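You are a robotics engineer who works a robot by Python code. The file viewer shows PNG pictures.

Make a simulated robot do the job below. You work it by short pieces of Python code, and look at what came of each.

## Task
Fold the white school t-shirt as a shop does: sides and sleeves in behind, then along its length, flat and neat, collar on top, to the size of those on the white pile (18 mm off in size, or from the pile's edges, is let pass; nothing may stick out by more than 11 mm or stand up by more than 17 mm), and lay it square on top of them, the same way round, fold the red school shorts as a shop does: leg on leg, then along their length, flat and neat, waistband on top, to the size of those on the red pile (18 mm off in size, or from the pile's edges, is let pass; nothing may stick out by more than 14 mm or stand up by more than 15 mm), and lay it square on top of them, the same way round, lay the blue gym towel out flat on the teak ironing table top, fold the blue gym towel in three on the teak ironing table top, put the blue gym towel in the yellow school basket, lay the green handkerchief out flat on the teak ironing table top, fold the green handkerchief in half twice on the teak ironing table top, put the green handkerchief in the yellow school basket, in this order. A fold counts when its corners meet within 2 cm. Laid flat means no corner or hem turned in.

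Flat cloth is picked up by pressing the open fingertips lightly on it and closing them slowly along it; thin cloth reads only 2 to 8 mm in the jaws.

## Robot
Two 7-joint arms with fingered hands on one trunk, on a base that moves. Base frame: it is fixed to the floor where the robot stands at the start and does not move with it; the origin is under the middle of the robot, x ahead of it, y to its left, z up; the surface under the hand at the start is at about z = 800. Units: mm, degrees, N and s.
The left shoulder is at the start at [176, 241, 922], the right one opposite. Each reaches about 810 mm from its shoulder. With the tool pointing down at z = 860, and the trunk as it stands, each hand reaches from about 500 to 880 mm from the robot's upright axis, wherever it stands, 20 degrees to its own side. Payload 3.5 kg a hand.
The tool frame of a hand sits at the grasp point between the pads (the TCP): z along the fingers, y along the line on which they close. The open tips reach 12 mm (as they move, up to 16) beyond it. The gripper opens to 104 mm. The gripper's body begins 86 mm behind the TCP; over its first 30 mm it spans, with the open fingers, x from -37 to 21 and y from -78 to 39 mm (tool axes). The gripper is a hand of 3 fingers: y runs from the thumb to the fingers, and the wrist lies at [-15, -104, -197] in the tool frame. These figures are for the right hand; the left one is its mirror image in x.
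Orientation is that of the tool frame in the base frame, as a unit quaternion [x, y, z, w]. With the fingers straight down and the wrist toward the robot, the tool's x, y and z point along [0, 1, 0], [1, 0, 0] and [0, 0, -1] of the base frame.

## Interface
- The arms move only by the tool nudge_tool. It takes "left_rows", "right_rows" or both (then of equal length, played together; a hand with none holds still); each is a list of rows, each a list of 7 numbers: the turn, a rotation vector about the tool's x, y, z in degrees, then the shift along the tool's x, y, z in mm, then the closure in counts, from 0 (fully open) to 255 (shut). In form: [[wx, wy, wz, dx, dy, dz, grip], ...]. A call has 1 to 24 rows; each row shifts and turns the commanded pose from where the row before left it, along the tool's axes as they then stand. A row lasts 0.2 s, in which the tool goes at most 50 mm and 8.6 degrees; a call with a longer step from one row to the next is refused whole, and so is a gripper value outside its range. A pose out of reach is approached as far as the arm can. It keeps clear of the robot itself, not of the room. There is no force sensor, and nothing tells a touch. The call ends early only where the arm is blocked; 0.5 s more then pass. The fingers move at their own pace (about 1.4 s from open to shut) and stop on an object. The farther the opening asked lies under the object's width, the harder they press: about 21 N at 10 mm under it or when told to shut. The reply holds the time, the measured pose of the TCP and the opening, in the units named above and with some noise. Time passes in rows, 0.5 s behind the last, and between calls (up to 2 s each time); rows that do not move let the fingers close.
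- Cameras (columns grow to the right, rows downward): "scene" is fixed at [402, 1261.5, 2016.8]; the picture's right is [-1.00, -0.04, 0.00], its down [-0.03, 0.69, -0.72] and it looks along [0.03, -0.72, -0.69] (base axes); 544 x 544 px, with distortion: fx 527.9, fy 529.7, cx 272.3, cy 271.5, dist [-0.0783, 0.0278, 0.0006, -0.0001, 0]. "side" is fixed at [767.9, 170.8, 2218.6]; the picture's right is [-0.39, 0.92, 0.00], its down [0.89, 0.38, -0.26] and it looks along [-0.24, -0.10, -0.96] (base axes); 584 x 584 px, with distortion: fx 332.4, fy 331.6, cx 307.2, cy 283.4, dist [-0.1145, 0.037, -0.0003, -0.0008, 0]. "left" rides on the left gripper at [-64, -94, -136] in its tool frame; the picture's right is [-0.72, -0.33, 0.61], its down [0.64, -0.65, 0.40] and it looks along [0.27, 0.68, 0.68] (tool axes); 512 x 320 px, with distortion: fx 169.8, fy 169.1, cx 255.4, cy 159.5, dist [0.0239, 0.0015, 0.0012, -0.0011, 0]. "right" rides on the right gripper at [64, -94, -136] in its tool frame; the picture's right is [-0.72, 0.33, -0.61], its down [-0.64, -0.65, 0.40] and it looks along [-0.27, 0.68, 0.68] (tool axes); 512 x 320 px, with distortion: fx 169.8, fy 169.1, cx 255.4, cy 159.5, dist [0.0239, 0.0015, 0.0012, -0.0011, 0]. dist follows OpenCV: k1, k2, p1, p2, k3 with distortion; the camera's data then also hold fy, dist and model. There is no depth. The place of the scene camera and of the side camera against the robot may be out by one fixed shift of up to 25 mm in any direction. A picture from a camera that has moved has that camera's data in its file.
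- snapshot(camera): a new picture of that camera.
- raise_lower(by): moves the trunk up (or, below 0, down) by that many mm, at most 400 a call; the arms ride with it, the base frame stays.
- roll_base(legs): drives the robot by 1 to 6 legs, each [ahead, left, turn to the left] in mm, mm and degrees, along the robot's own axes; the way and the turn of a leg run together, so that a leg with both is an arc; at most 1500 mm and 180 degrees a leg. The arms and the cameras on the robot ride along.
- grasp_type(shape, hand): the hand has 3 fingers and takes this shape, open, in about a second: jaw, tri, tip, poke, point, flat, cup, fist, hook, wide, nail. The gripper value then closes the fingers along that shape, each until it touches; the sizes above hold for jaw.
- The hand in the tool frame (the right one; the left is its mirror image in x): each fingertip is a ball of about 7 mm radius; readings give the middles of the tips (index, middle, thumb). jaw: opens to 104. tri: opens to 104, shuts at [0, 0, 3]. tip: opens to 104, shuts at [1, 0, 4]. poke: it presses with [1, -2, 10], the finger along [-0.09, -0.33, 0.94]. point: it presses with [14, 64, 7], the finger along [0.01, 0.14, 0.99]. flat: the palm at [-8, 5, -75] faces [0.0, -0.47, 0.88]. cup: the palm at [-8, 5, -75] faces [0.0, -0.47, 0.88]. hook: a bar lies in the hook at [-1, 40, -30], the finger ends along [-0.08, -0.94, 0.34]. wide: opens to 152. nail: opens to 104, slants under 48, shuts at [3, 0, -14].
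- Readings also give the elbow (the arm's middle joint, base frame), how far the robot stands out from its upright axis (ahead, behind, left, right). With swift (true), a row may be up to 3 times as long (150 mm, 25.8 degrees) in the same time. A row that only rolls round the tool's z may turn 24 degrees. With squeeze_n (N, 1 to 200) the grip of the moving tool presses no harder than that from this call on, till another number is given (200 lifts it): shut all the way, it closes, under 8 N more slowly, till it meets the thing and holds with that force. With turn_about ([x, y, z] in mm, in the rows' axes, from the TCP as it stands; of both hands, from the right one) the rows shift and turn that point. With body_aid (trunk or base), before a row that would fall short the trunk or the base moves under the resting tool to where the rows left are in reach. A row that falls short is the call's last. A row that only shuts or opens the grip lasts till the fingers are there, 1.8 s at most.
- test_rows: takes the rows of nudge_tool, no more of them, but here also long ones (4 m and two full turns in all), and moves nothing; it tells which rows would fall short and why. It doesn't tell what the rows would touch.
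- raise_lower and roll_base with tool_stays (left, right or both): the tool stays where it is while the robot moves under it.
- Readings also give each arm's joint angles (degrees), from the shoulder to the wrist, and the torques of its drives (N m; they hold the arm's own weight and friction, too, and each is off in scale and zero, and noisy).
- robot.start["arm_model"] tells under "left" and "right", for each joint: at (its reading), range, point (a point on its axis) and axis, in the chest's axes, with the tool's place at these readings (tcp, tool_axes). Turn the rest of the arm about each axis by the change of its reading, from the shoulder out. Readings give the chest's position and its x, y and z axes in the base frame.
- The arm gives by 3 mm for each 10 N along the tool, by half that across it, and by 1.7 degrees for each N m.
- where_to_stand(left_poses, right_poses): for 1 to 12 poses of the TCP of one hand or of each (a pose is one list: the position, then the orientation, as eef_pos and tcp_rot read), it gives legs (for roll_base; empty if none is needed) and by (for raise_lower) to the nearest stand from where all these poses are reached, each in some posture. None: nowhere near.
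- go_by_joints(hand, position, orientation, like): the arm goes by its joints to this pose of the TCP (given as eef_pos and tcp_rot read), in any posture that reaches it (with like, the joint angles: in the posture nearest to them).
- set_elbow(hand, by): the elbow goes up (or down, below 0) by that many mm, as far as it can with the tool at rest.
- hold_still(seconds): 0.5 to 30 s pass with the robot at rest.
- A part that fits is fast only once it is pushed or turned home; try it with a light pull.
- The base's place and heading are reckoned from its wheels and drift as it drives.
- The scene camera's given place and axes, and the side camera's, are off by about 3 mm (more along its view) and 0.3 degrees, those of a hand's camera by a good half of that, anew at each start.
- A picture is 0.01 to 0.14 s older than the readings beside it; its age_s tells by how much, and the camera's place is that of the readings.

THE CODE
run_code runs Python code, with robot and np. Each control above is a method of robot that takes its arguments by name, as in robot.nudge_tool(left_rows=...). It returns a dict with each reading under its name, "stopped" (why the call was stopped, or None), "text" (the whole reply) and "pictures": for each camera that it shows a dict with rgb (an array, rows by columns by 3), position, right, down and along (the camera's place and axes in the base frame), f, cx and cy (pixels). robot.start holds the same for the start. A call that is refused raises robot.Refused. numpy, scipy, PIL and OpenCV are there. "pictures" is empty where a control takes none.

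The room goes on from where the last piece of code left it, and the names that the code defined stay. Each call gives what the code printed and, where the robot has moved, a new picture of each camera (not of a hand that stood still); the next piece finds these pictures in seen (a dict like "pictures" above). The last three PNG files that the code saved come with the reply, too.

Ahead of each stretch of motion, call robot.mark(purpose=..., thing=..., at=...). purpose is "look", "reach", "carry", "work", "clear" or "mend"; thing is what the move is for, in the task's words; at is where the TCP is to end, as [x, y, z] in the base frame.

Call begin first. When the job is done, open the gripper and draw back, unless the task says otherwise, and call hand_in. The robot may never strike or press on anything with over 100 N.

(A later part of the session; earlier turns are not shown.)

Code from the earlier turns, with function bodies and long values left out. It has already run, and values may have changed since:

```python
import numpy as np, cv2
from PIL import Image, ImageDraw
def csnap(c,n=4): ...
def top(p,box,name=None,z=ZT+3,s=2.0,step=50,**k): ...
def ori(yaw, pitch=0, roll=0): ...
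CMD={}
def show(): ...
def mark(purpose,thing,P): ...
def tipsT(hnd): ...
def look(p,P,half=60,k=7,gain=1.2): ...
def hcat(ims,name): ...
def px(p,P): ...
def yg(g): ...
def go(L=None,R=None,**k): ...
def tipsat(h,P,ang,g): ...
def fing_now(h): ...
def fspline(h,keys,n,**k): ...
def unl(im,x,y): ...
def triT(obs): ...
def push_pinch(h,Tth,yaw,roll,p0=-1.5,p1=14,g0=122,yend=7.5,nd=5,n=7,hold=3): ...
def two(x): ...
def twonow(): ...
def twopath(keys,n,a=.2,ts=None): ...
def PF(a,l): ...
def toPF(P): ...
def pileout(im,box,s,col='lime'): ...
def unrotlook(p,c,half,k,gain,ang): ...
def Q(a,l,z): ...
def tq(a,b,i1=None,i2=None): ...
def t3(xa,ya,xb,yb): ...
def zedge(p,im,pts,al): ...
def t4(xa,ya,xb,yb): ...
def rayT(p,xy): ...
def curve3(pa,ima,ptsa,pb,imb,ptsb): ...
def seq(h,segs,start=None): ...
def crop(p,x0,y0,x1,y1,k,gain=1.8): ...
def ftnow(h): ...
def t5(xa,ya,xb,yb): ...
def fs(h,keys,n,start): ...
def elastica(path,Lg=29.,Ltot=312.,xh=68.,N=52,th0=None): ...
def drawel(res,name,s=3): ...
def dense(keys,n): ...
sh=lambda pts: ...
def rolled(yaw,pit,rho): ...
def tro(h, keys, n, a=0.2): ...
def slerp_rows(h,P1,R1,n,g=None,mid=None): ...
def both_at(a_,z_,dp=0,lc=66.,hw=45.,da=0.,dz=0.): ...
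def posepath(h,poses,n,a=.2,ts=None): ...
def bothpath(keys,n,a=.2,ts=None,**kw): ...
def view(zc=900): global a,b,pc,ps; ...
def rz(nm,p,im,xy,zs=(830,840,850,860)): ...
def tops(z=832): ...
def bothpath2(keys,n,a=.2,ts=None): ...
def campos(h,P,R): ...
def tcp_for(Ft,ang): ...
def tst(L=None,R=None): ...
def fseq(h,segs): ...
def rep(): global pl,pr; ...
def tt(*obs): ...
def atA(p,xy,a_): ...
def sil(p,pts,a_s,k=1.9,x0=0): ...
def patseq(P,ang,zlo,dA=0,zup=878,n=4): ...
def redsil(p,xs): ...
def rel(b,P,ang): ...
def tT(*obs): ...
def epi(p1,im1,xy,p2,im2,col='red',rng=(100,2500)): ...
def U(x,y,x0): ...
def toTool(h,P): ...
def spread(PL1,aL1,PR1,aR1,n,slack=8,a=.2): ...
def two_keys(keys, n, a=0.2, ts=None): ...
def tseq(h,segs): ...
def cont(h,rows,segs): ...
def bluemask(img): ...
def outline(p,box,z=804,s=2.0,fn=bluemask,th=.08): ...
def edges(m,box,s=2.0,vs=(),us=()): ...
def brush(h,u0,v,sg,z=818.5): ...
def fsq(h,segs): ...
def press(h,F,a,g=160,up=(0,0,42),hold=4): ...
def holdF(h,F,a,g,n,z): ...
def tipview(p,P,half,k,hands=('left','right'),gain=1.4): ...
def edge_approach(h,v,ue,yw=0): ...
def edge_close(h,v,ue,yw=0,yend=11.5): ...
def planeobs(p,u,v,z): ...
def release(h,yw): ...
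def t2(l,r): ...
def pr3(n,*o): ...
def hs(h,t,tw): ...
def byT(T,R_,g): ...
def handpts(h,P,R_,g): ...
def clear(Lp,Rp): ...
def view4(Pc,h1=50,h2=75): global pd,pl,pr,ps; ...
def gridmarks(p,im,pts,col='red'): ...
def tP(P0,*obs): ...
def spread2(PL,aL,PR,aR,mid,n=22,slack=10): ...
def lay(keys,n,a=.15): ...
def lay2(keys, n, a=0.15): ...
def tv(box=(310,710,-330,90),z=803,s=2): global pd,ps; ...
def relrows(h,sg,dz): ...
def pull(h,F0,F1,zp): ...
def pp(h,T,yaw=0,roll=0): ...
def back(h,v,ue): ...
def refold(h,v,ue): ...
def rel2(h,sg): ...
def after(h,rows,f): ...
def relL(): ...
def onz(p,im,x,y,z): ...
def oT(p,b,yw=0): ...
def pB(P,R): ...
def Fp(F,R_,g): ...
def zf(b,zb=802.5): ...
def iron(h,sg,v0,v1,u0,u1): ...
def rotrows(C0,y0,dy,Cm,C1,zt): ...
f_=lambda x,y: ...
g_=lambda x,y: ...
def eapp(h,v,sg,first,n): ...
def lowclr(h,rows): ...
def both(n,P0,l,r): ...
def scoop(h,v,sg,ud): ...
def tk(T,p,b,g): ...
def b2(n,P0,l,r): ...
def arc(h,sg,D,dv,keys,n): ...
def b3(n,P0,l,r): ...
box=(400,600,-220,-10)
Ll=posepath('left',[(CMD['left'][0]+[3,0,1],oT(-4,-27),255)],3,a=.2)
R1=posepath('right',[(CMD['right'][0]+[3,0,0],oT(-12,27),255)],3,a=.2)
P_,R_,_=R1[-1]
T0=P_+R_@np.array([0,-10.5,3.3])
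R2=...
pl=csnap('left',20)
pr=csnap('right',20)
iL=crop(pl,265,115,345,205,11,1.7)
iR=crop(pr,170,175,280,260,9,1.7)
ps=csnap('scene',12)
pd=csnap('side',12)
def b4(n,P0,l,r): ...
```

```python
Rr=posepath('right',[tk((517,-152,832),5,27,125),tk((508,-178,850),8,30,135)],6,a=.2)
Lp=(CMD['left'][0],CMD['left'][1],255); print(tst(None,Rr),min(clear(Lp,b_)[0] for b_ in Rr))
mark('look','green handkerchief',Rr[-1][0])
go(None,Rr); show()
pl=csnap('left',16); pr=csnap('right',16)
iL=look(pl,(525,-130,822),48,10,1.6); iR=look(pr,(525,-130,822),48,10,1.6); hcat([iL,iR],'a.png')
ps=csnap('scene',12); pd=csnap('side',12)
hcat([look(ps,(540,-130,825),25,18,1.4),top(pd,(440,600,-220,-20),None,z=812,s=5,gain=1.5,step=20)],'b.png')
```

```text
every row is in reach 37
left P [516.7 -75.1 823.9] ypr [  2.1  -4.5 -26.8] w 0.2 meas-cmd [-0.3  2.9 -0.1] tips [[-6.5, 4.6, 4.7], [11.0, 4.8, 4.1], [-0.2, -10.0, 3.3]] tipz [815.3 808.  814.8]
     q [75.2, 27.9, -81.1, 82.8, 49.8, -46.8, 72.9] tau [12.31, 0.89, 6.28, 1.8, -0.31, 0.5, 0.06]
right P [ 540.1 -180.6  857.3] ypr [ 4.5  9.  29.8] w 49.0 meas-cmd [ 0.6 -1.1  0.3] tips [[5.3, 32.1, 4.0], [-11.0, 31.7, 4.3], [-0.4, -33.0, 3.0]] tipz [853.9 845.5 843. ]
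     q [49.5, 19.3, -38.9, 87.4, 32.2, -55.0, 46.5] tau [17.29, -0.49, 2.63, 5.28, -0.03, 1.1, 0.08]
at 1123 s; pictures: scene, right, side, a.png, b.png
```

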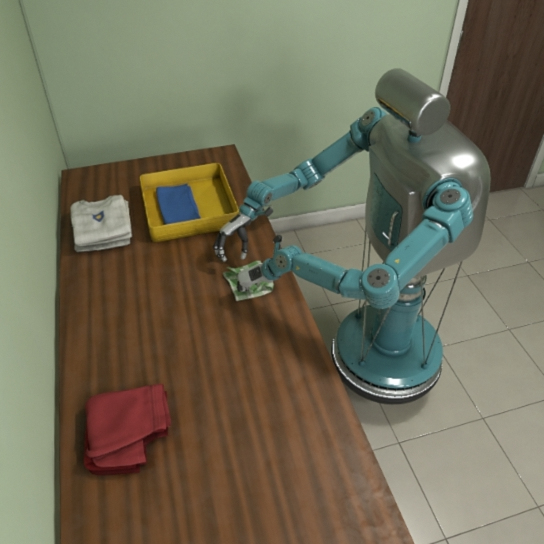

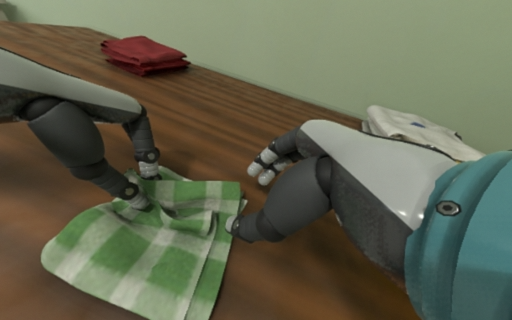

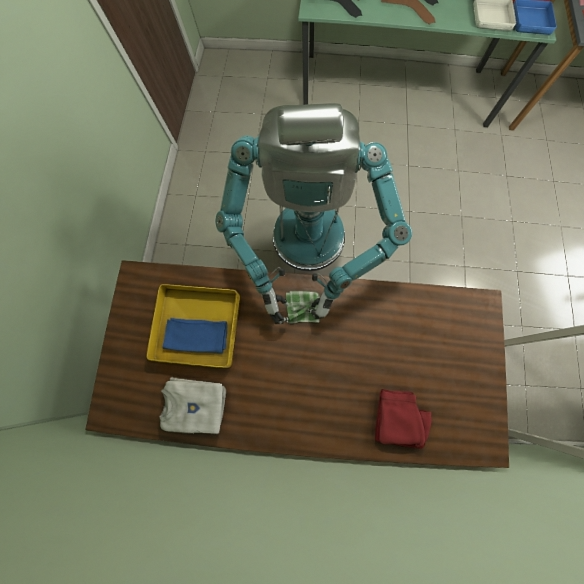

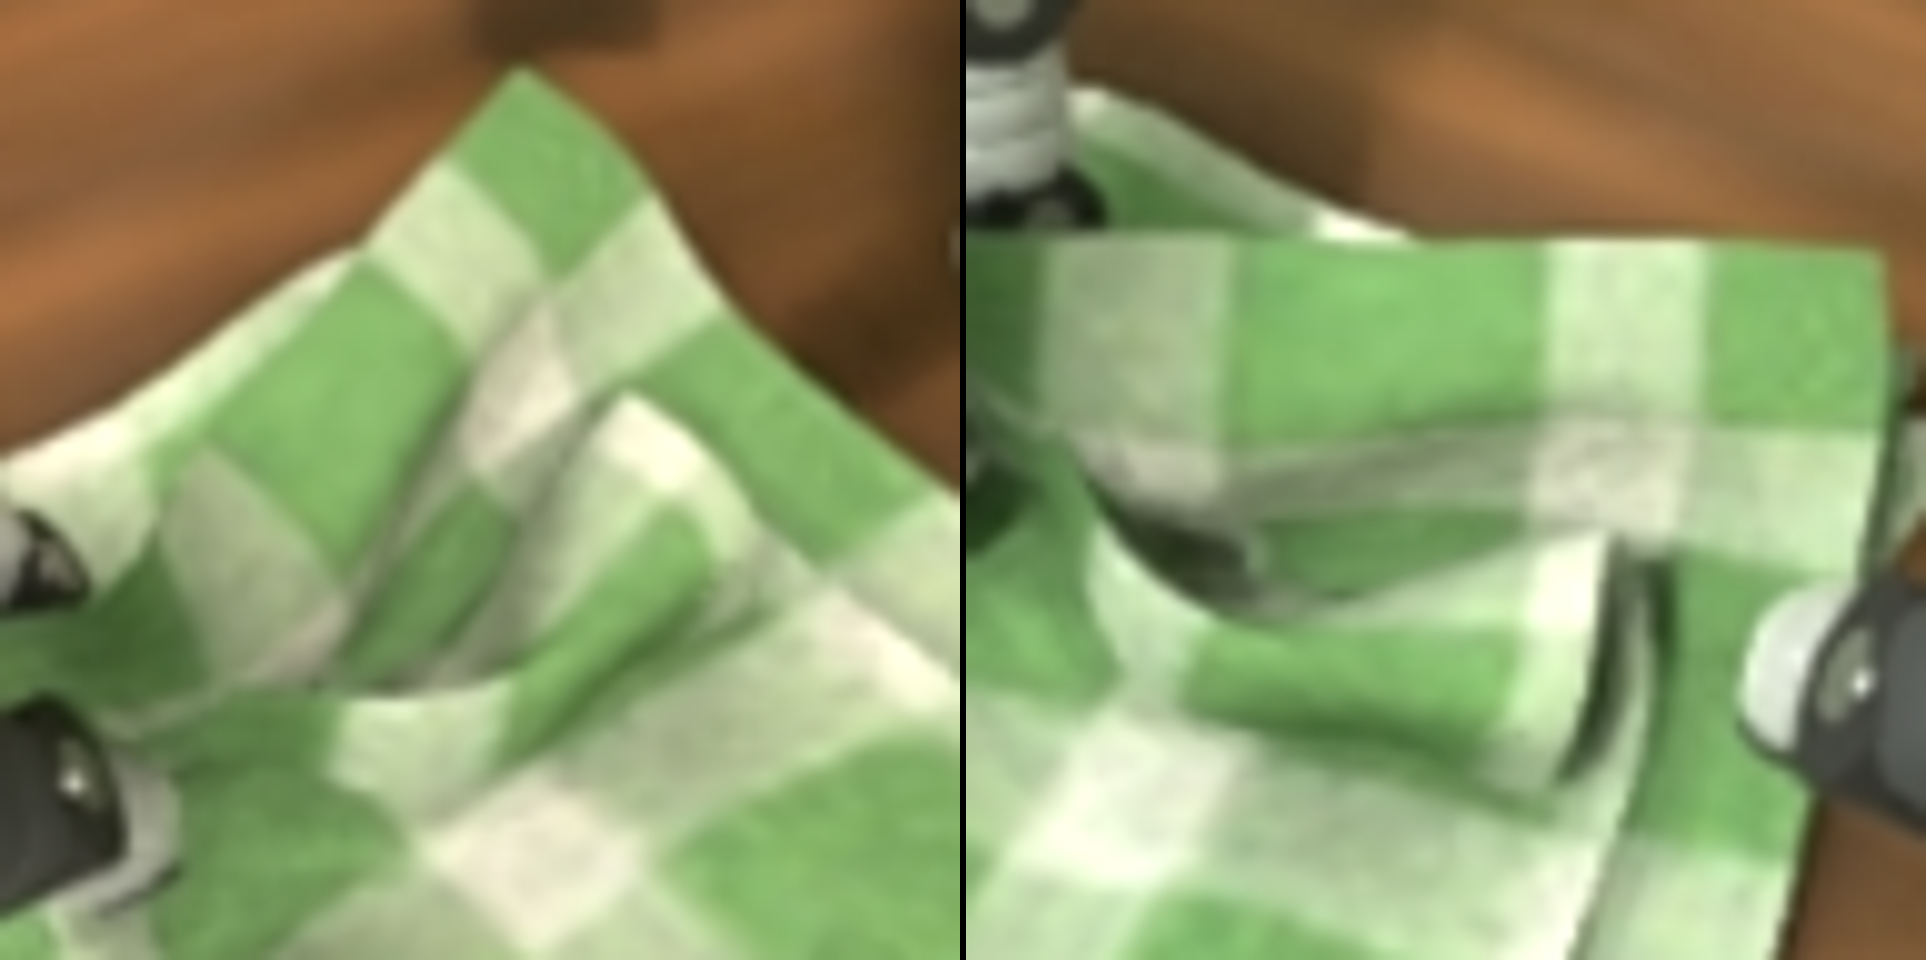

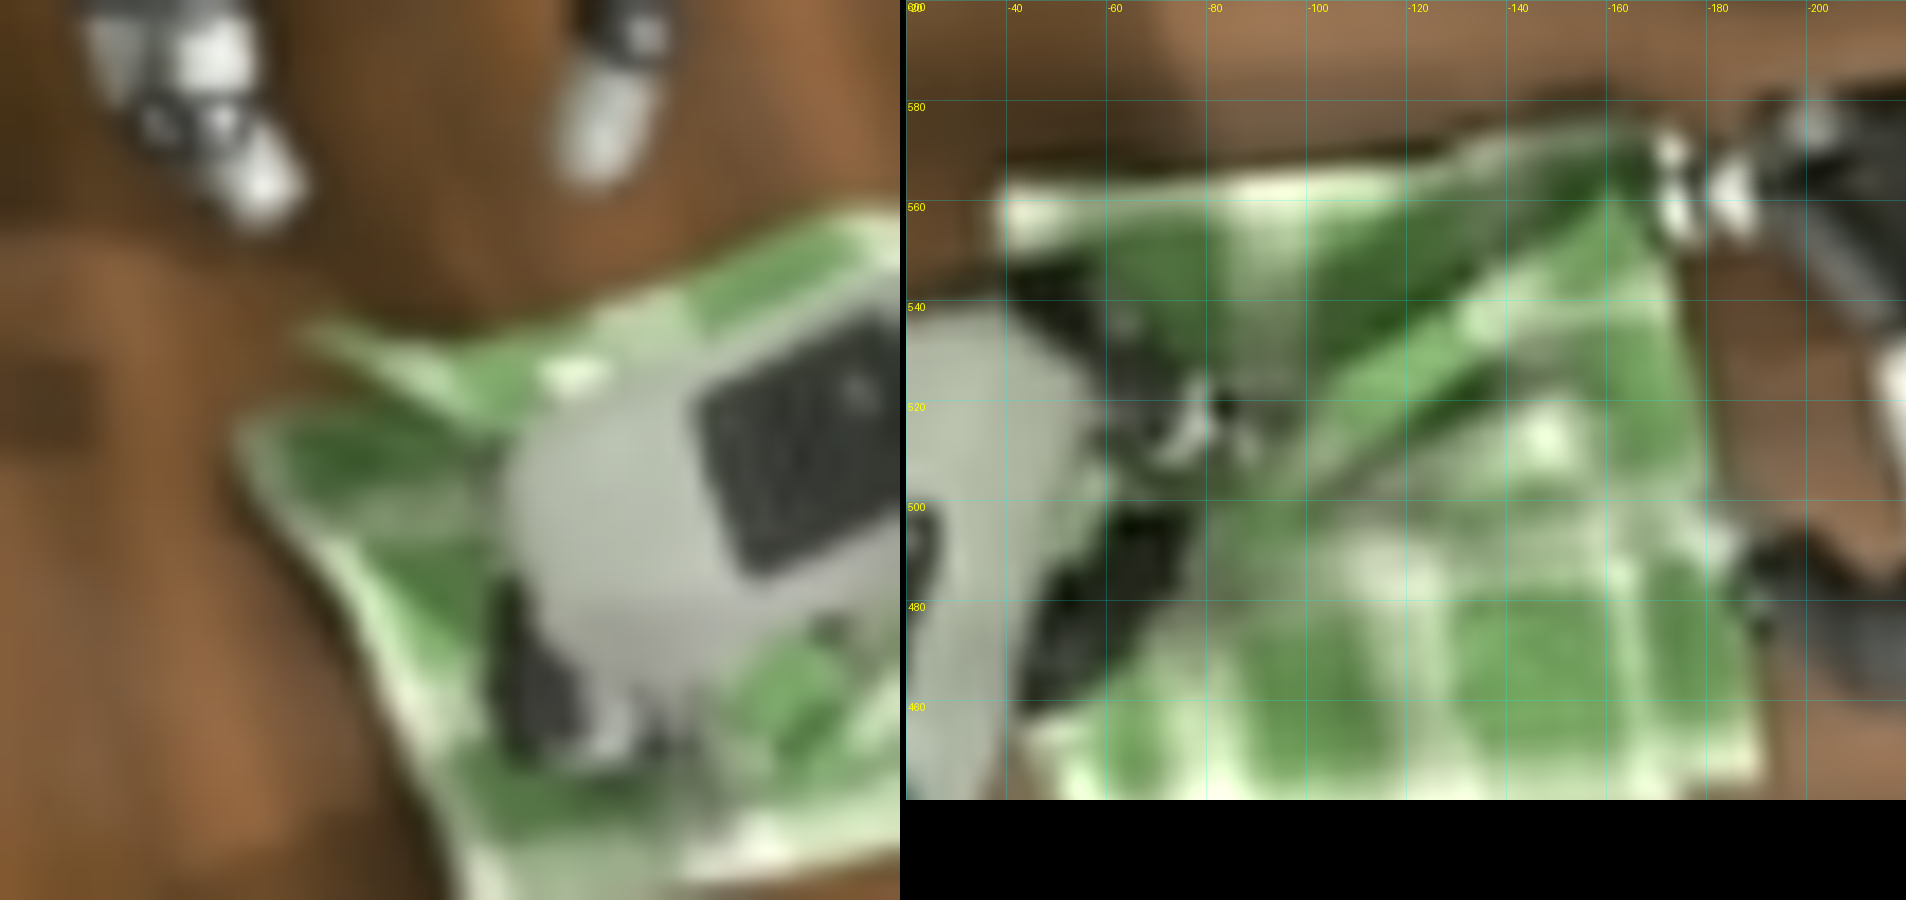

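```python
def b5(n,P0,l,r):
    X=tP(P0,(pl,iL,*l),(pr,iR,r[0]-966,r[1])); print(n,X); return X[0]
b5('fold at hem',(520,-150,820),(628,392),(1612,535)); b5('green corner far',(510,-145,825),(672,503),(1525,630)); b5('corner BL',(500,-155,810),(765,600),(1555,790))
b5('S5 R top',(505,-118,822),(520,680),(1205,622)); b5('S5 R end',(500,-118,812),(490,775),(1165,720))
b5('TL',(572,-164,832),(522,65),(1885,250)); b5('inner T1 near hem',(540,-175,810),(725,315),(1862,572)); b5('T2 far hem outer',(505,-162,805),(830,588),(1620,835)); b5('inner T2 far hem',(505,-182,805),(935,497),(1797,862))
Lp=(CMD['left'][0],CMD['left'][1],255)
for a in ((25,-10,10),(30,-10,8),(20,-10,15)):
    print(a,[clear(Lp,Fp(F,ori(*a),160))[0] for F in((495,-140,829),(520,-140,828),(548,-141,824))])
```

```text
fold at hem (array([ 526.7, -148.2,  824.6]), np.float64(1.0))
green corner far (array([ 513.9, -145.2,  822.2]), np.float64(0.7))
corner BL (array([ 506.8, -153.5,  807.2]), np.float64(0.5))
S5 R top (array([ 499.8, -119.1,  827.5]), np.float64(1.1))
S5 R end (array([ 497.4, -115.4,  812. ]), np.float64(2.2))
TL (array([ 570.9, -160.8,  833.7]), np.float64(0.1))
inner T1 near hem (array([ 543.3, -173.2,  808.1]), np.float64(0.3))
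T2 far hem outer (array([ 506.3, -161.6,  804.6]), np.float64(0.4))
inner T2 far hem (array([ 512.2, -179.8,  802.3]), np.float64(0.4))
(25, -10, 10) [36, 33, 33]
(30, -10, 8) [34, 33, 37]
(20, -10, 15) [39, 34, 39]
at 1123 s; pictures: none, as the robot has not moved
```

```python
pl=csnap('left',30); pr=csnap('right',30)
def enh(im,lo=1,hi=99.5):
    a=np.array(im).astype(float); l,h=np.percentile(a,lo),np.percentile(a,hi); o=Image.fromarray((np.clip((a-l)/(h-l),0,1)**.8*255).astype(np.uint8)); o.info['map']=im.info['map']; return o
iL=enh(crop(pl,235,165,315,240,12,1.4)); iR=enh(crop(pr,110,160,190,235,12,1.4)); hcat([iL,iR],'a.png')
```

```text
at 1123 s; pictures: a.png
```

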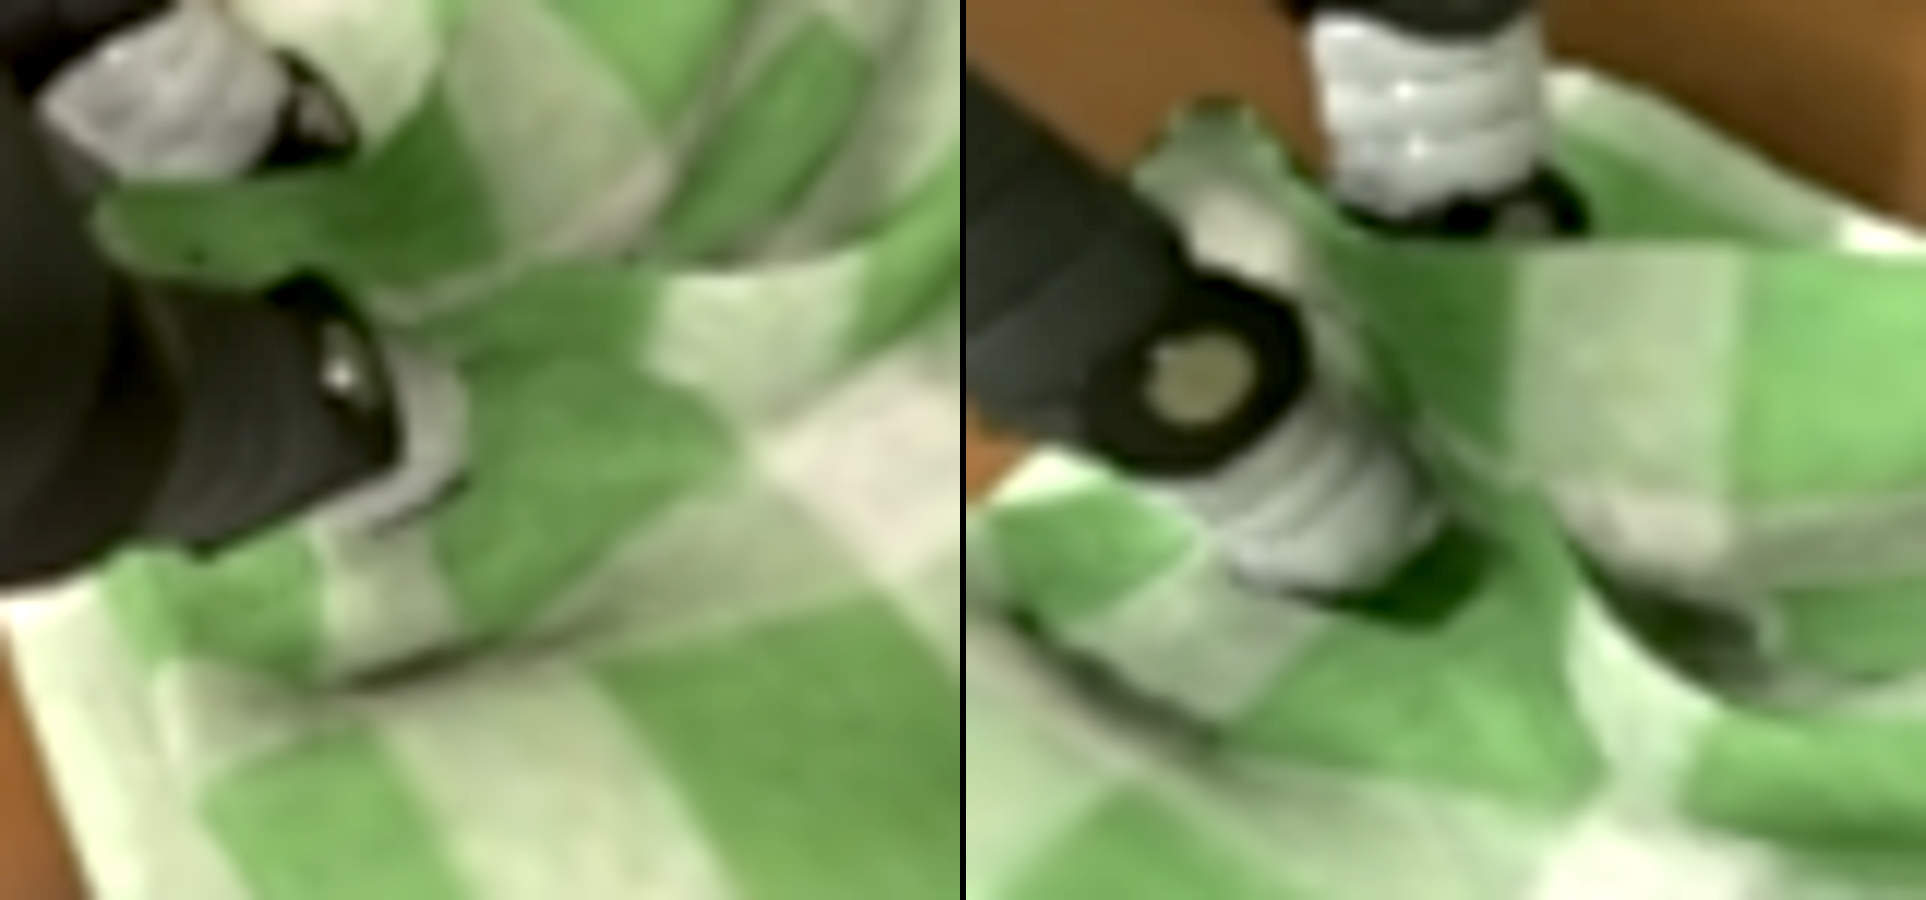

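```python
P_,R_=CMD['left']; T0=P_+R_@np.array([0,-10.2,3.3]); print(T0)
L2=[(T0+np.array(d)-oT(p,-27)@np.array([0,-max(10.2,yg(g)),3.3]),oT(p,-27),g) for g,p,d in((235,-3,(0,0,0)),(212,1,(0,0,0)),(188,5,(0,0,0)),(164,8,(0,0,0)),(140,9,(0,0,0)),(120,9,(0,0,0)),(115,9,(-3,2,4)),(115,8,(-6,8,14)),(115,7,(-8,18,26)),(115,6,(-9,26,33)))]
Rp=(CMD['right'][0],CMD['right'][1],135); print(tst(L2,None),min(clear(a_,Rp)[0] for a_ in L2))
mark('clear','green handkerchief',L2[-1][0])
go(L2,None); show()
pl=csnap('left',16); pr=csnap('right',16)
iL=look(pl,(520,-115,815),68,7,1.5); iR=look(pr,(520,-115,815),68,7,1.5); hcat([iL,iR],'a.png')
ps=csnap('scene',12); pd=csnap('side',12)
box=(420,600,-210,-20)
hcat([top(pd,box,None,z=808,s=4.5,gain=1.4,step=20),top(ps,box,None,z=808,s=4.5,gain=1.4,step=20)],'b.png')
```

```text
[506.61974023 -79.49816865 821.77835698]
every row is in reach 75
left P [533.2 -50.4 862.7] ypr [ -2.8   6.5 -26.9] w 54.5 meas-cmd [-0.3  1.6  1.2] tips [[-5.6, 34.7, 4.2], [10.6, 34.8, 4.3], [-0.1, -36.2, 2.8]] tipz [858.  850.6 849.6]
     q [75.4, 33.7, -79.6, 89.7, 40.2, -43.9, 76.6] tau [12.52, 0.63, 6.4, 1.2, -0.29, 0.51, -0.02]
right P [ 540.1 -180.5  857. ] ypr [ 4.5  9.  29.8] w 49.0 meas-cmd [ 0.6 -1.  -0. ] tips [[5.3, 32.1, 4.0], [-11.0, 31.7, 4.3], [-0.4, -33.0, 3.0]] tipz [853.6 845.2 842.7]
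     q [49.4, 19.2, -39.0, 87.1, 32.2, -54.8, 46.4] tau [17.66, -0.41, 2.47, 5.71, -0.11, 0.94, 0.15]
at 1125 s; pictures: scene, left, side, a.png, b.png
```

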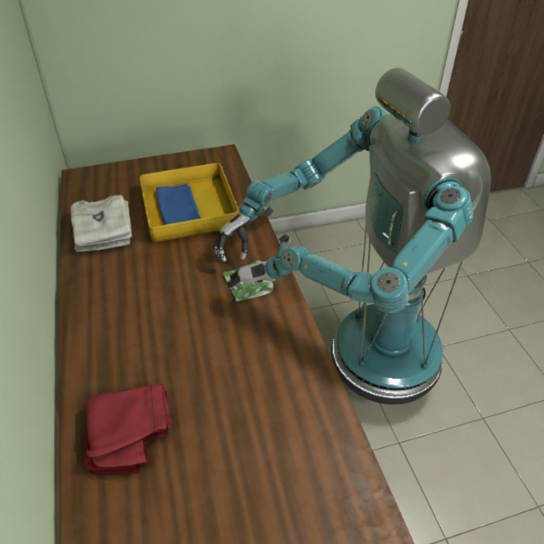

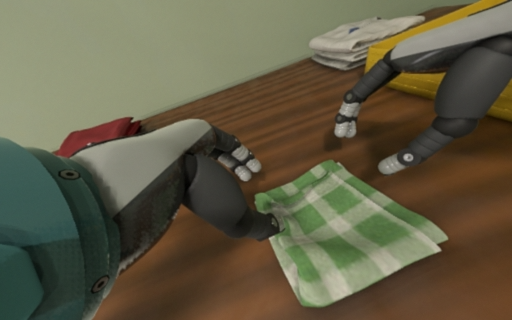

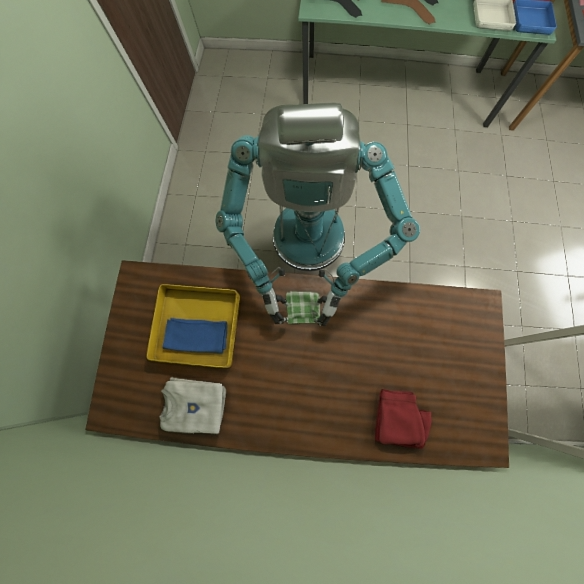

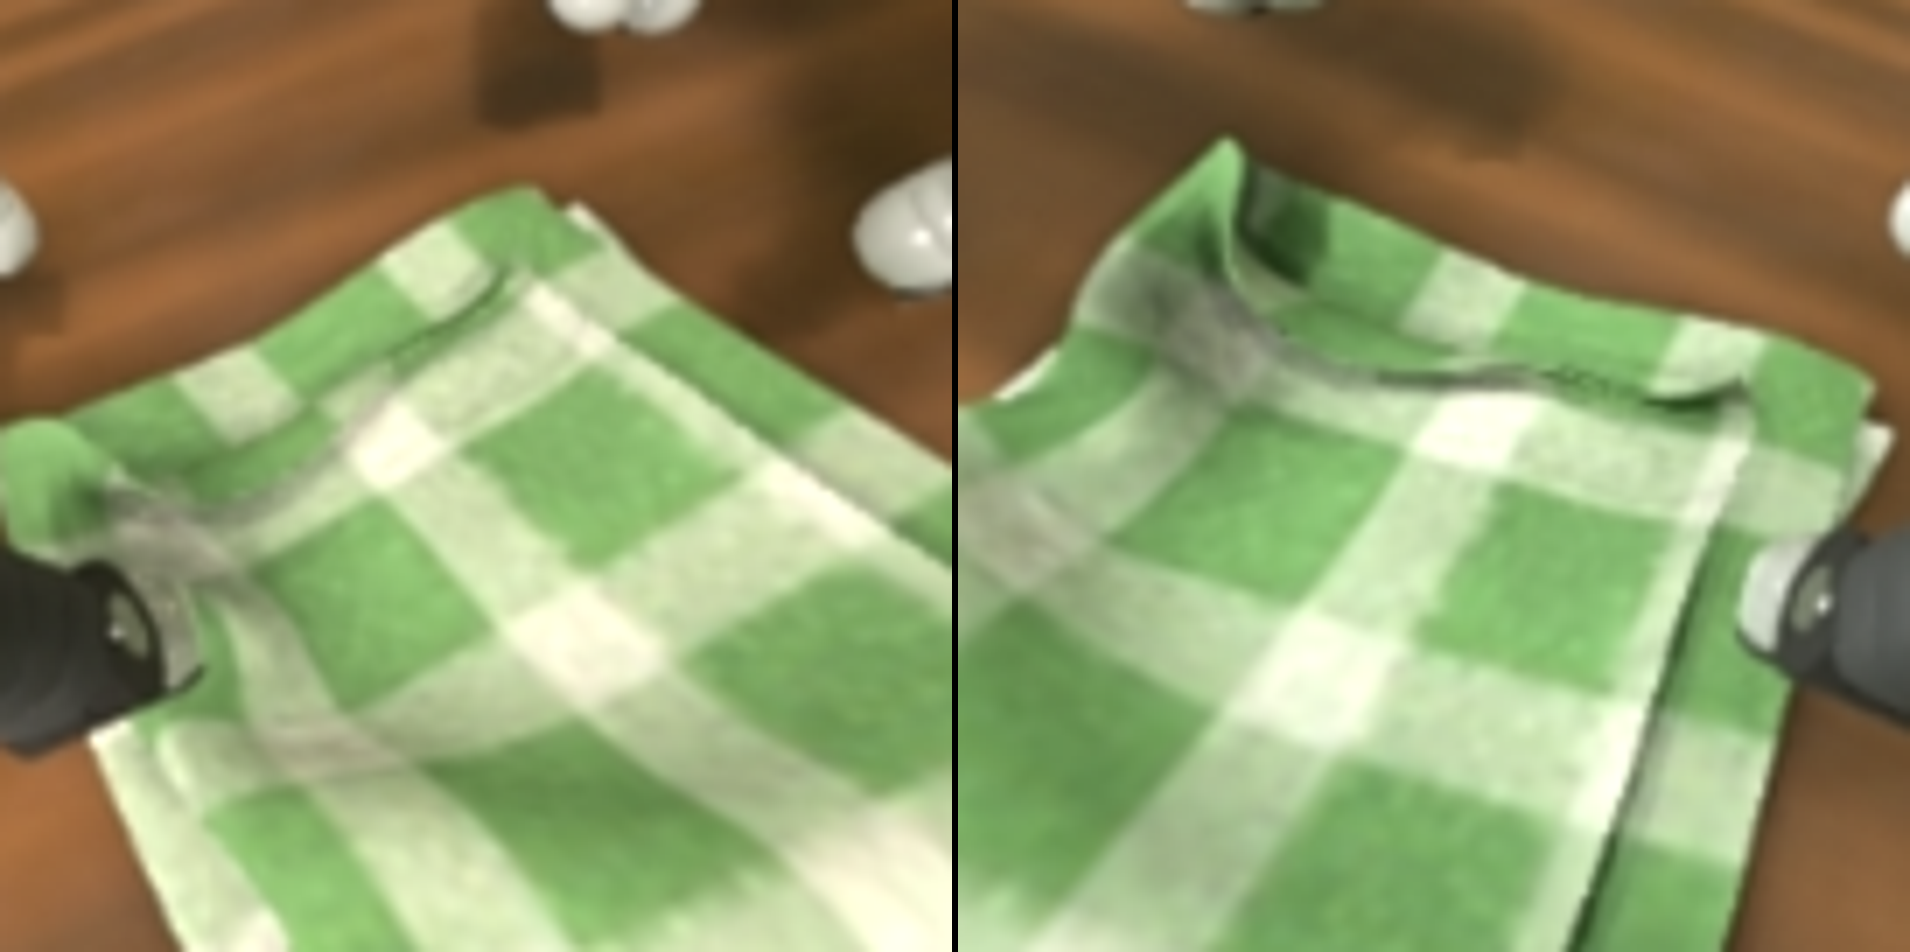

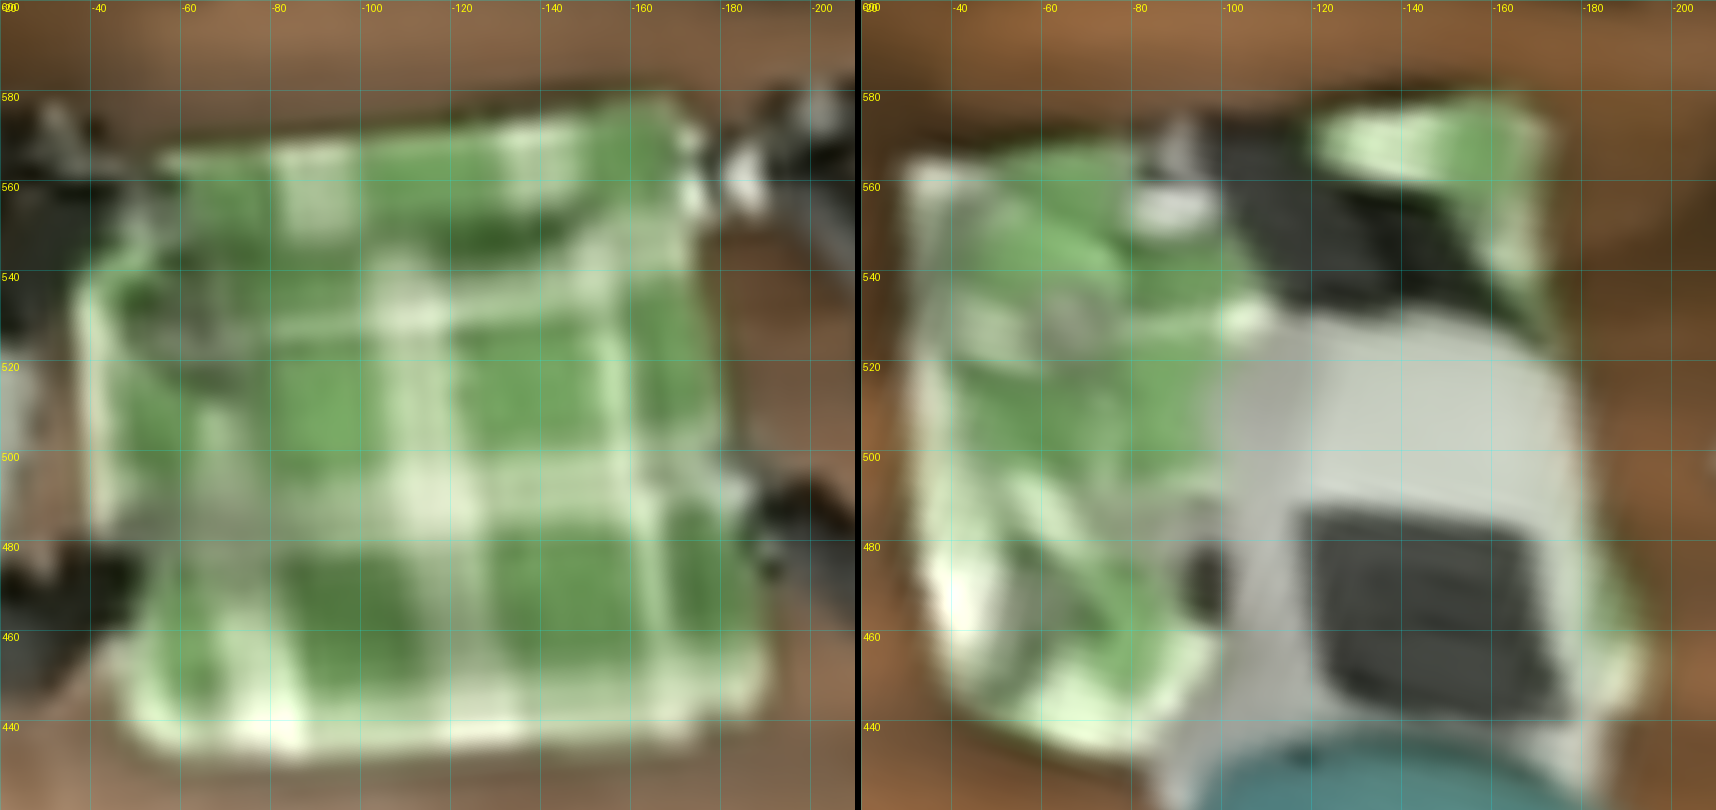

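```python
pl=csnap('left',24); pr=csnap('right',24)
iL=enh(look(pl,(548,-135,815),32,15,1.3)); iR=enh(look(pr,(548,-135,815),32,15,1.3)); hcat([iL,iR],'a.png')
iL2=enh(look(pl,(548,-60,820),32,15,1.3)); iR2=enh(look(pr,(548,-60,820),32,15,1.3)); hcat([iL2,iR2],'b.png')
```

```text
at 1125 s; pictures: a.png, b.png
```

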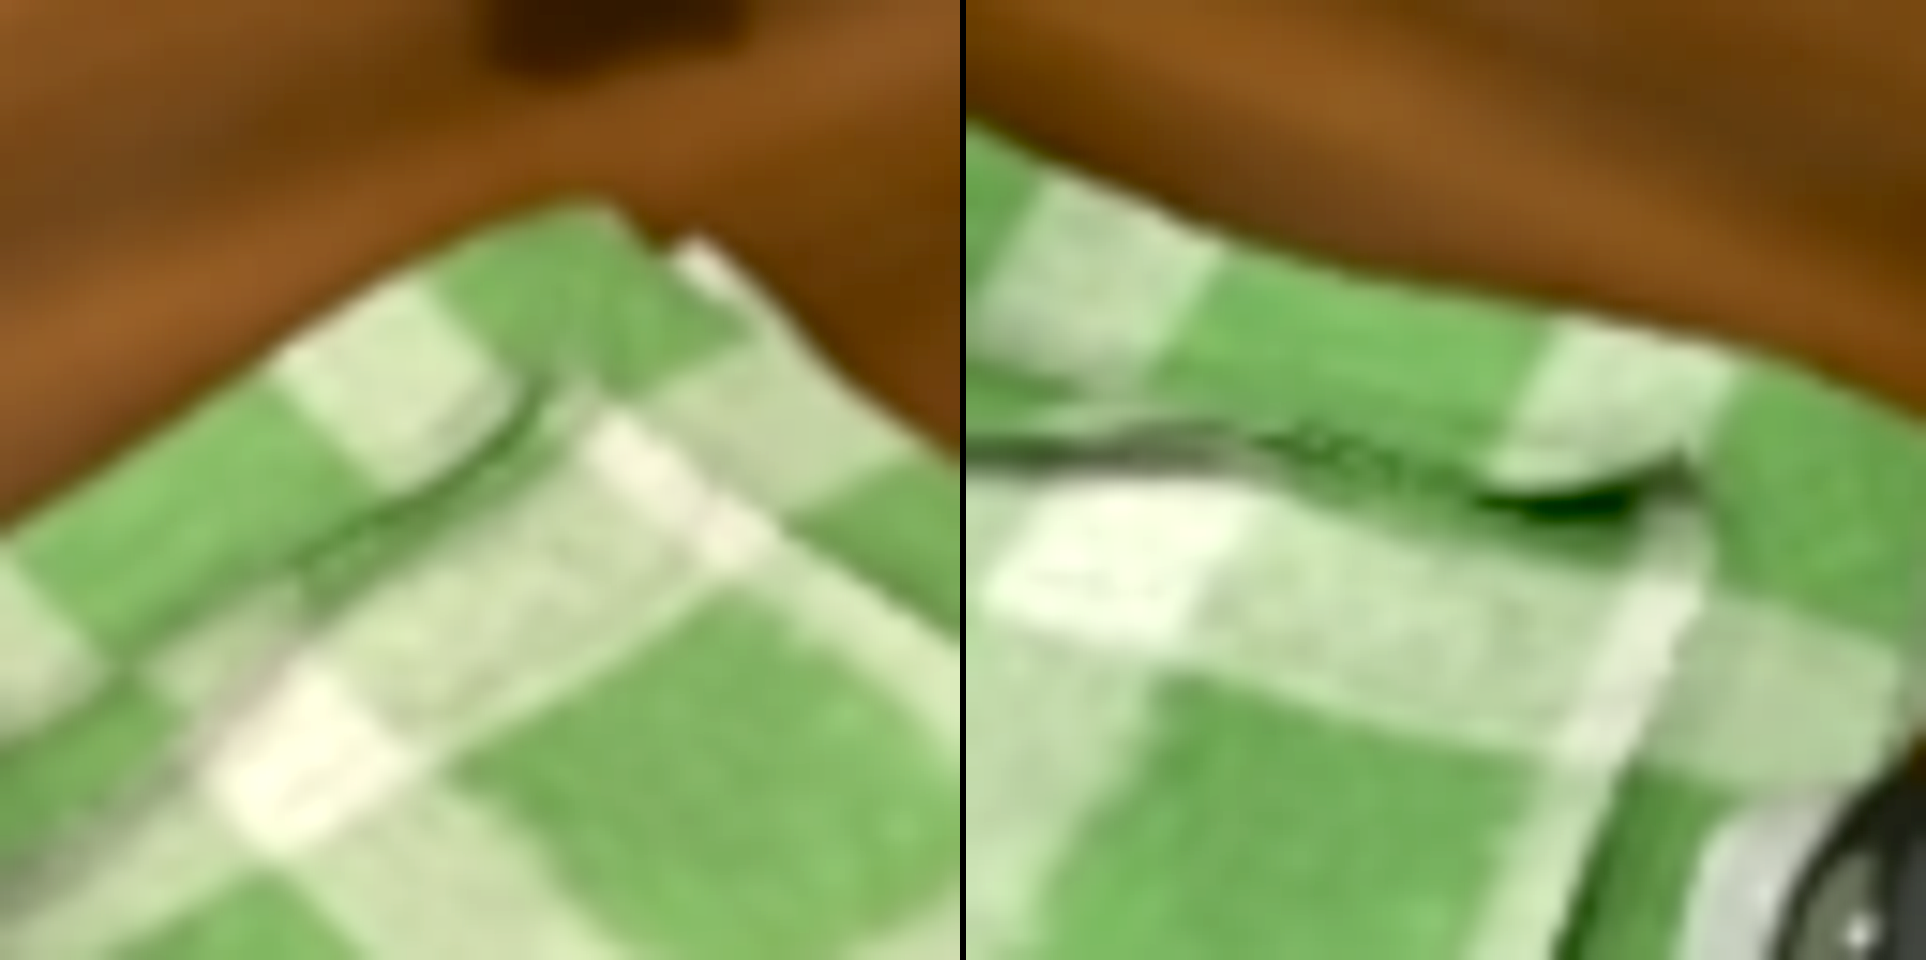

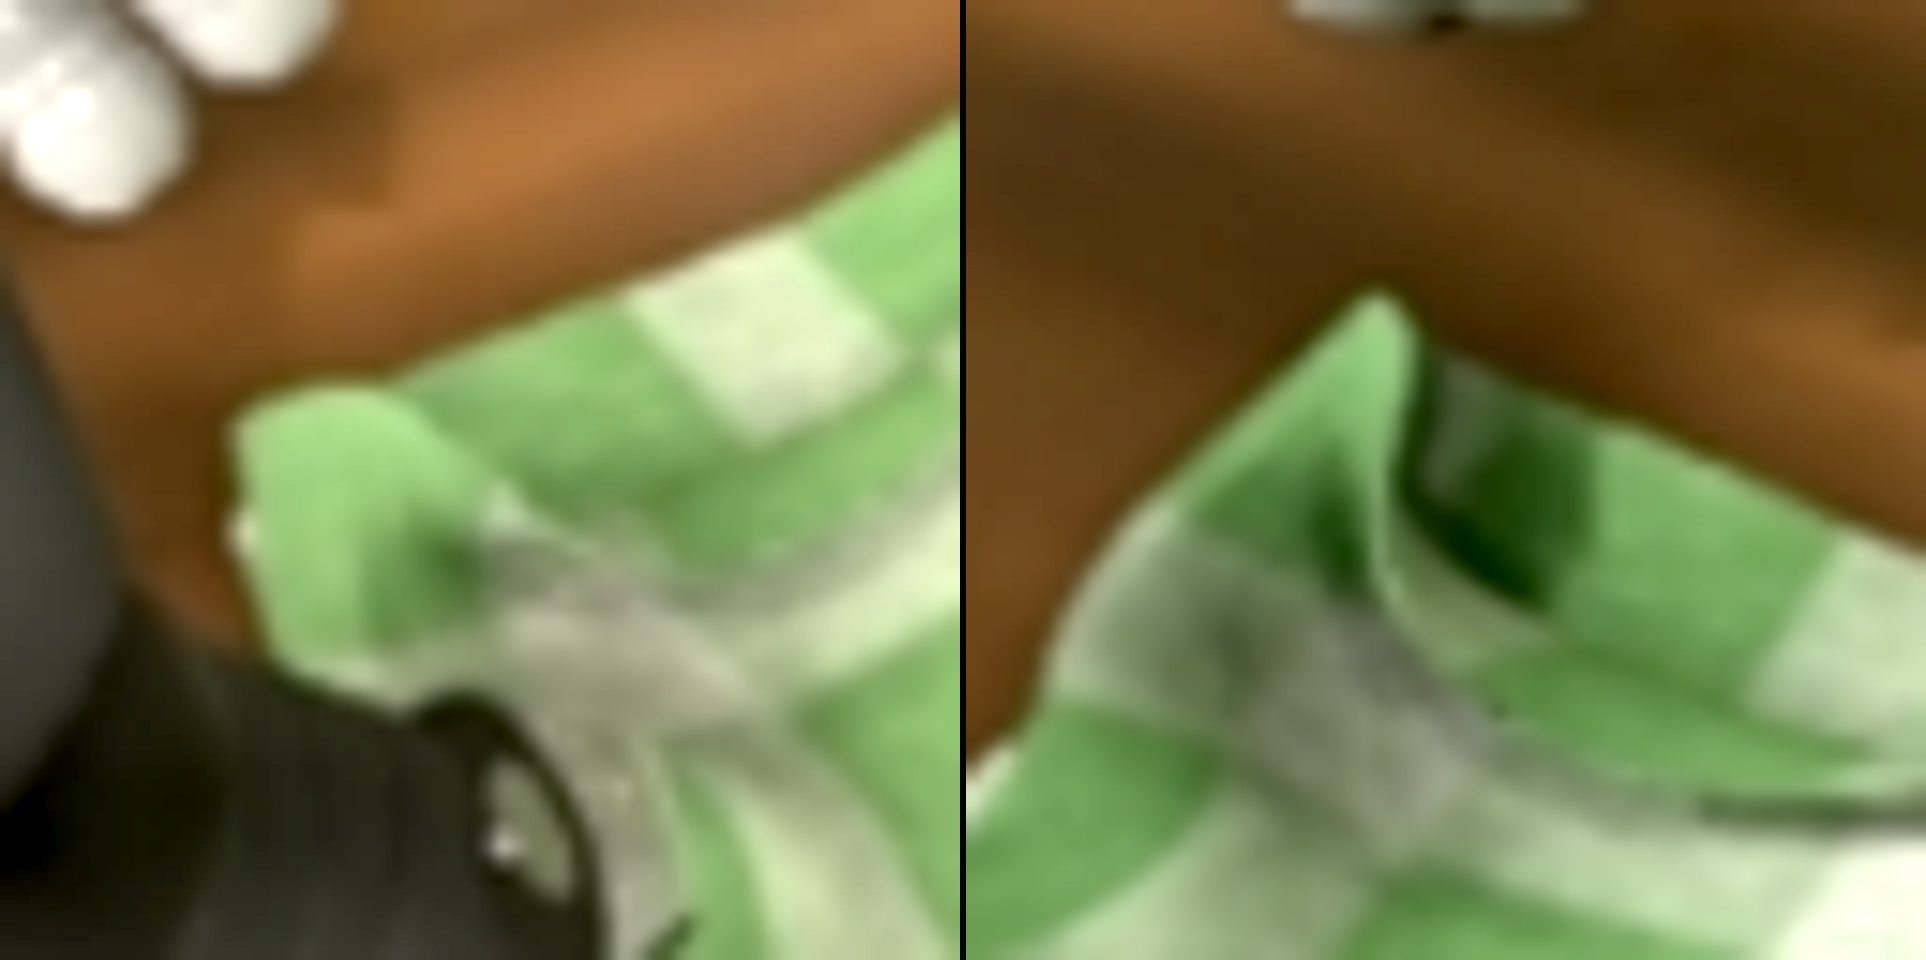

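```python
b5('BL tip',(550,-150,830),(558,368),(1683,447)); b5('T1 far hem',(548,-153,812),(625,400),(1700,590)); b5('T1 near hem',(533,-156,810),(775,530),(1630,765))
b5('green edge top',(548,-146,828),(545,385),(1630,480)); b5('S5 R T1 far',(540,-118,812),(322,665),(1258,495)); b5('S5 R top',(535,-118,830),(298,575),(1240,435))
b5('TL',(578,-166,812),(608,205),(1868*0+1925,440)); b5('inner S1 R end',(575,-148,815),(422,275),(1742,352)); b5('inner S1 L end',(572,-132,815),(272,368),(1555,315))
iL=look(pl,(520,-115,815),68,7,1.5); iR=look(pr,(520,-115,815),68,7,1.5)
def b6(n,P0,l,r): print(n,tP(P0,(pl,iL,*l),(pr,iR,r[0]-958,r[1])))
b6('TL',(578,-166,812),(535,187),(1872,385)); b6('BR',(572,-175,803),(580,203),(1892,432)); b6('inner S2 end R',(570,-100,810),(250,345),(1525,280))
iL=iL2; iR=iR2; b5('crease1 corner',(550,-48,830),(300,392),(1380,295))
```

```text
BL tip (array([ 559.6, -148.3,  814.6]), np.float64(1.1))
T1 far hem (array([ 555.6, -153.8,  806.6]), np.float64(0.9))
T1 near hem (array([ 538.6, -155.8,  805.2]), np.float64(0.8))
green edge top (array([ 556.5, -145.5,  814.4]), np.float64(0.1))
S5 R T1 far (array([ 546.5, -116.4,  805.3]), np.float64(0.5))
S5 R top (array([ 546.5, -115.5,  815.5]), np.float64(0.9))
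TL (array([ 575.6, -165.8,  810.4]), np.float64(0.1))
inner S1 R end (array([ 577.2, -146.9,  810.1]), np.float64(0.0))
inner S1 L end (array([ 574.8, -129.4,  808.5]), np.float64(0.2))
TL (array([ 580. , -169.3,  804.3]), np.float64(0.3))
BR (array([ 574.8, -176.5,  799.7]), np.float64(0.4))
inner S2 end R (array([570.6, -97.6, 806. ]), np.float64(0.3))
crease1 corner (array([555.3, -48.7, 832.2]), np.float64(0.4))
at 1125 s; pictures: none, as the robot has not moved
```

```python
for aR,aL,FLp in (((15,-2,12),(0,-12,-33),(565,-90,812.5)),((20,-2,12),(-10,-12,-30),(565,-90,812)),((15,-2,15),(-15,-12,-27),(565,-88,811.5))):
    Rr=fsq('right',[([((572,-152,842),(aR[0]*.7,0,aR[2]+5),150),((567,-140,819.5),aR,165)],8,.2)])
    Ll=fsq('left',[([((568,-78,846),(aL[0]*.7,-8,aL[2]),150),(FLp,aL,160)],8,.2)])
    R2=after('right',Rr,lambda:[(np.array([567,-140,819.5])-ori(*aR)@np.array([0,max(5,yg(g)),3.5]),ori(*aR),g) for g in(190,215,240,255,255,255)])
    print(tst(Ll,Rr),[clear(a_,b_)[0] for a_,b_ in zip(Ll+[Ll[-1]]*6,Rr+R2)]); print(np.round(tipsat('left',Ll[-1][0],aL,160)).tolist(),np.round(tipsat('right',Rr[-1][0],aR,165)).tolist())
```

```text
every row is in reach [94, 85, 74, 62, 50, 38, 27, 23, 23, 23, 25, 24, 24, 24]
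[[565.0, -95.0, 815.0], [565.0, -81.0, 806.0], [512.0, -84.0, 822.0]] [[565.0, -134.0, 820.0], [570.0, -150.0, 817.0], [517.0, -154.0, 822.0]]
every row is in reach [94, 84, 73, 61, 50, 38, 27, 23, 23, 23, 25, 24, 24, 24]
[[564.0, -95.0, 815.0], [567.0, -81.0, 806.0], [514.0, -75.0, 822.0]] [[565.0, -134.0, 820.0], [571.0, -150.0, 817.0], [518.0, -158.0, 822.0]]
every row is in reach [94, 83, 72, 60, 49, 38, 29, 26, 26, 26, 27, 26, 26, 26]
[[563.0, -93.0, 814.0], [567.0, -79.0, 806.0], [515.0, -69.0, 822.0]] [[565.0, -134.0, 821.0], [570.0, -150.0, 816.0], [517.0, -154.0, 822.0]]
at 1125 s; pictures: scene, side
```

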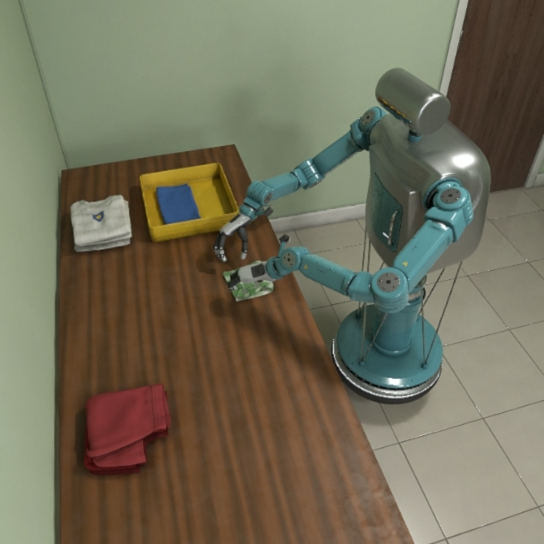

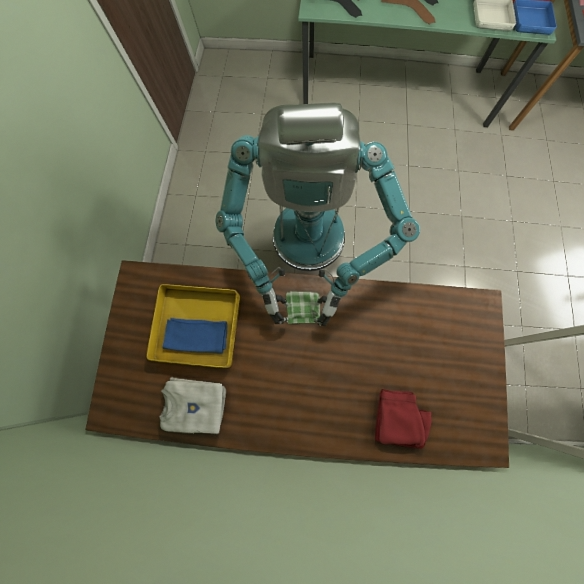

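```python
aR=(15,-1,12); aL=(0,-17,-33); FRp=np.array([567,-142,820.]); FLp=np.array([562,-91,813.])
Rr=fsq('right',[([((573,-152,843),(10,1,17),150),(FRp,aR,165)],9,.2)])
Ll=fsq('left',[([((567,-82,846),(0,-10,-32),150),((564,-90,828),aL,160),(FLp,aL,160)],9,.2)])
print(tst(Ll,Rr),[clear(a_,b_)[0] for a_,b_ in zip(Ll,Rr)])
mark('reach','green handkerchief',Rr[-1][0])
go(Ll,Rr); show()
pl=csnap('left',12); pr=csnap('right',12)
iL=look(pl,(548,-125,815),48,10,1.7); iR=look(pr,(548,-120,815),48,10,1.7); hcat([iL,iR],'a.png')
```

```text
every row is in reach [94, 83, 71, 60, 50, 40, 31, 26, 24]
left P [538.7 -82.2 824.7] ypr [  0.3 -17.1 -33.1] w 39.6 meas-cmd [1.3 2.7 2.3] tips [[-5.9, 27.0, 3.8], [11.0, 24.8, 2.7], [0.2, -27.1, 3.1]] tipz [811.2 803.4 821.8]
     q [77.9, 19.5, -78.1, 57.4, 85.9, -47.0, 36.5] tau [11.59, 0.54, 4.19, 1.73, -0.01, 0.19, 0.02]
right P [ 543.7 -151.1  824.9] ypr [15.  -1.  11.8] w 37.1 meas-cmd [ 1.2 -1.7  1. ] tips [[6.6, 25.1, 4.2], [-11.0, 26.1, 4.0], [0.4, -25.4, 2.9]] tipz [814.7 811.3 815.6]
     q [63.2, 10.7, -50.5, 68.3, 38.2, -63.1, 29.8] tau [19.38, -1.39, 2.57, 4.99, -0.03, 0.83, 0.15]
at 1128 s; pictures: scene, right, left, side, a.png
```

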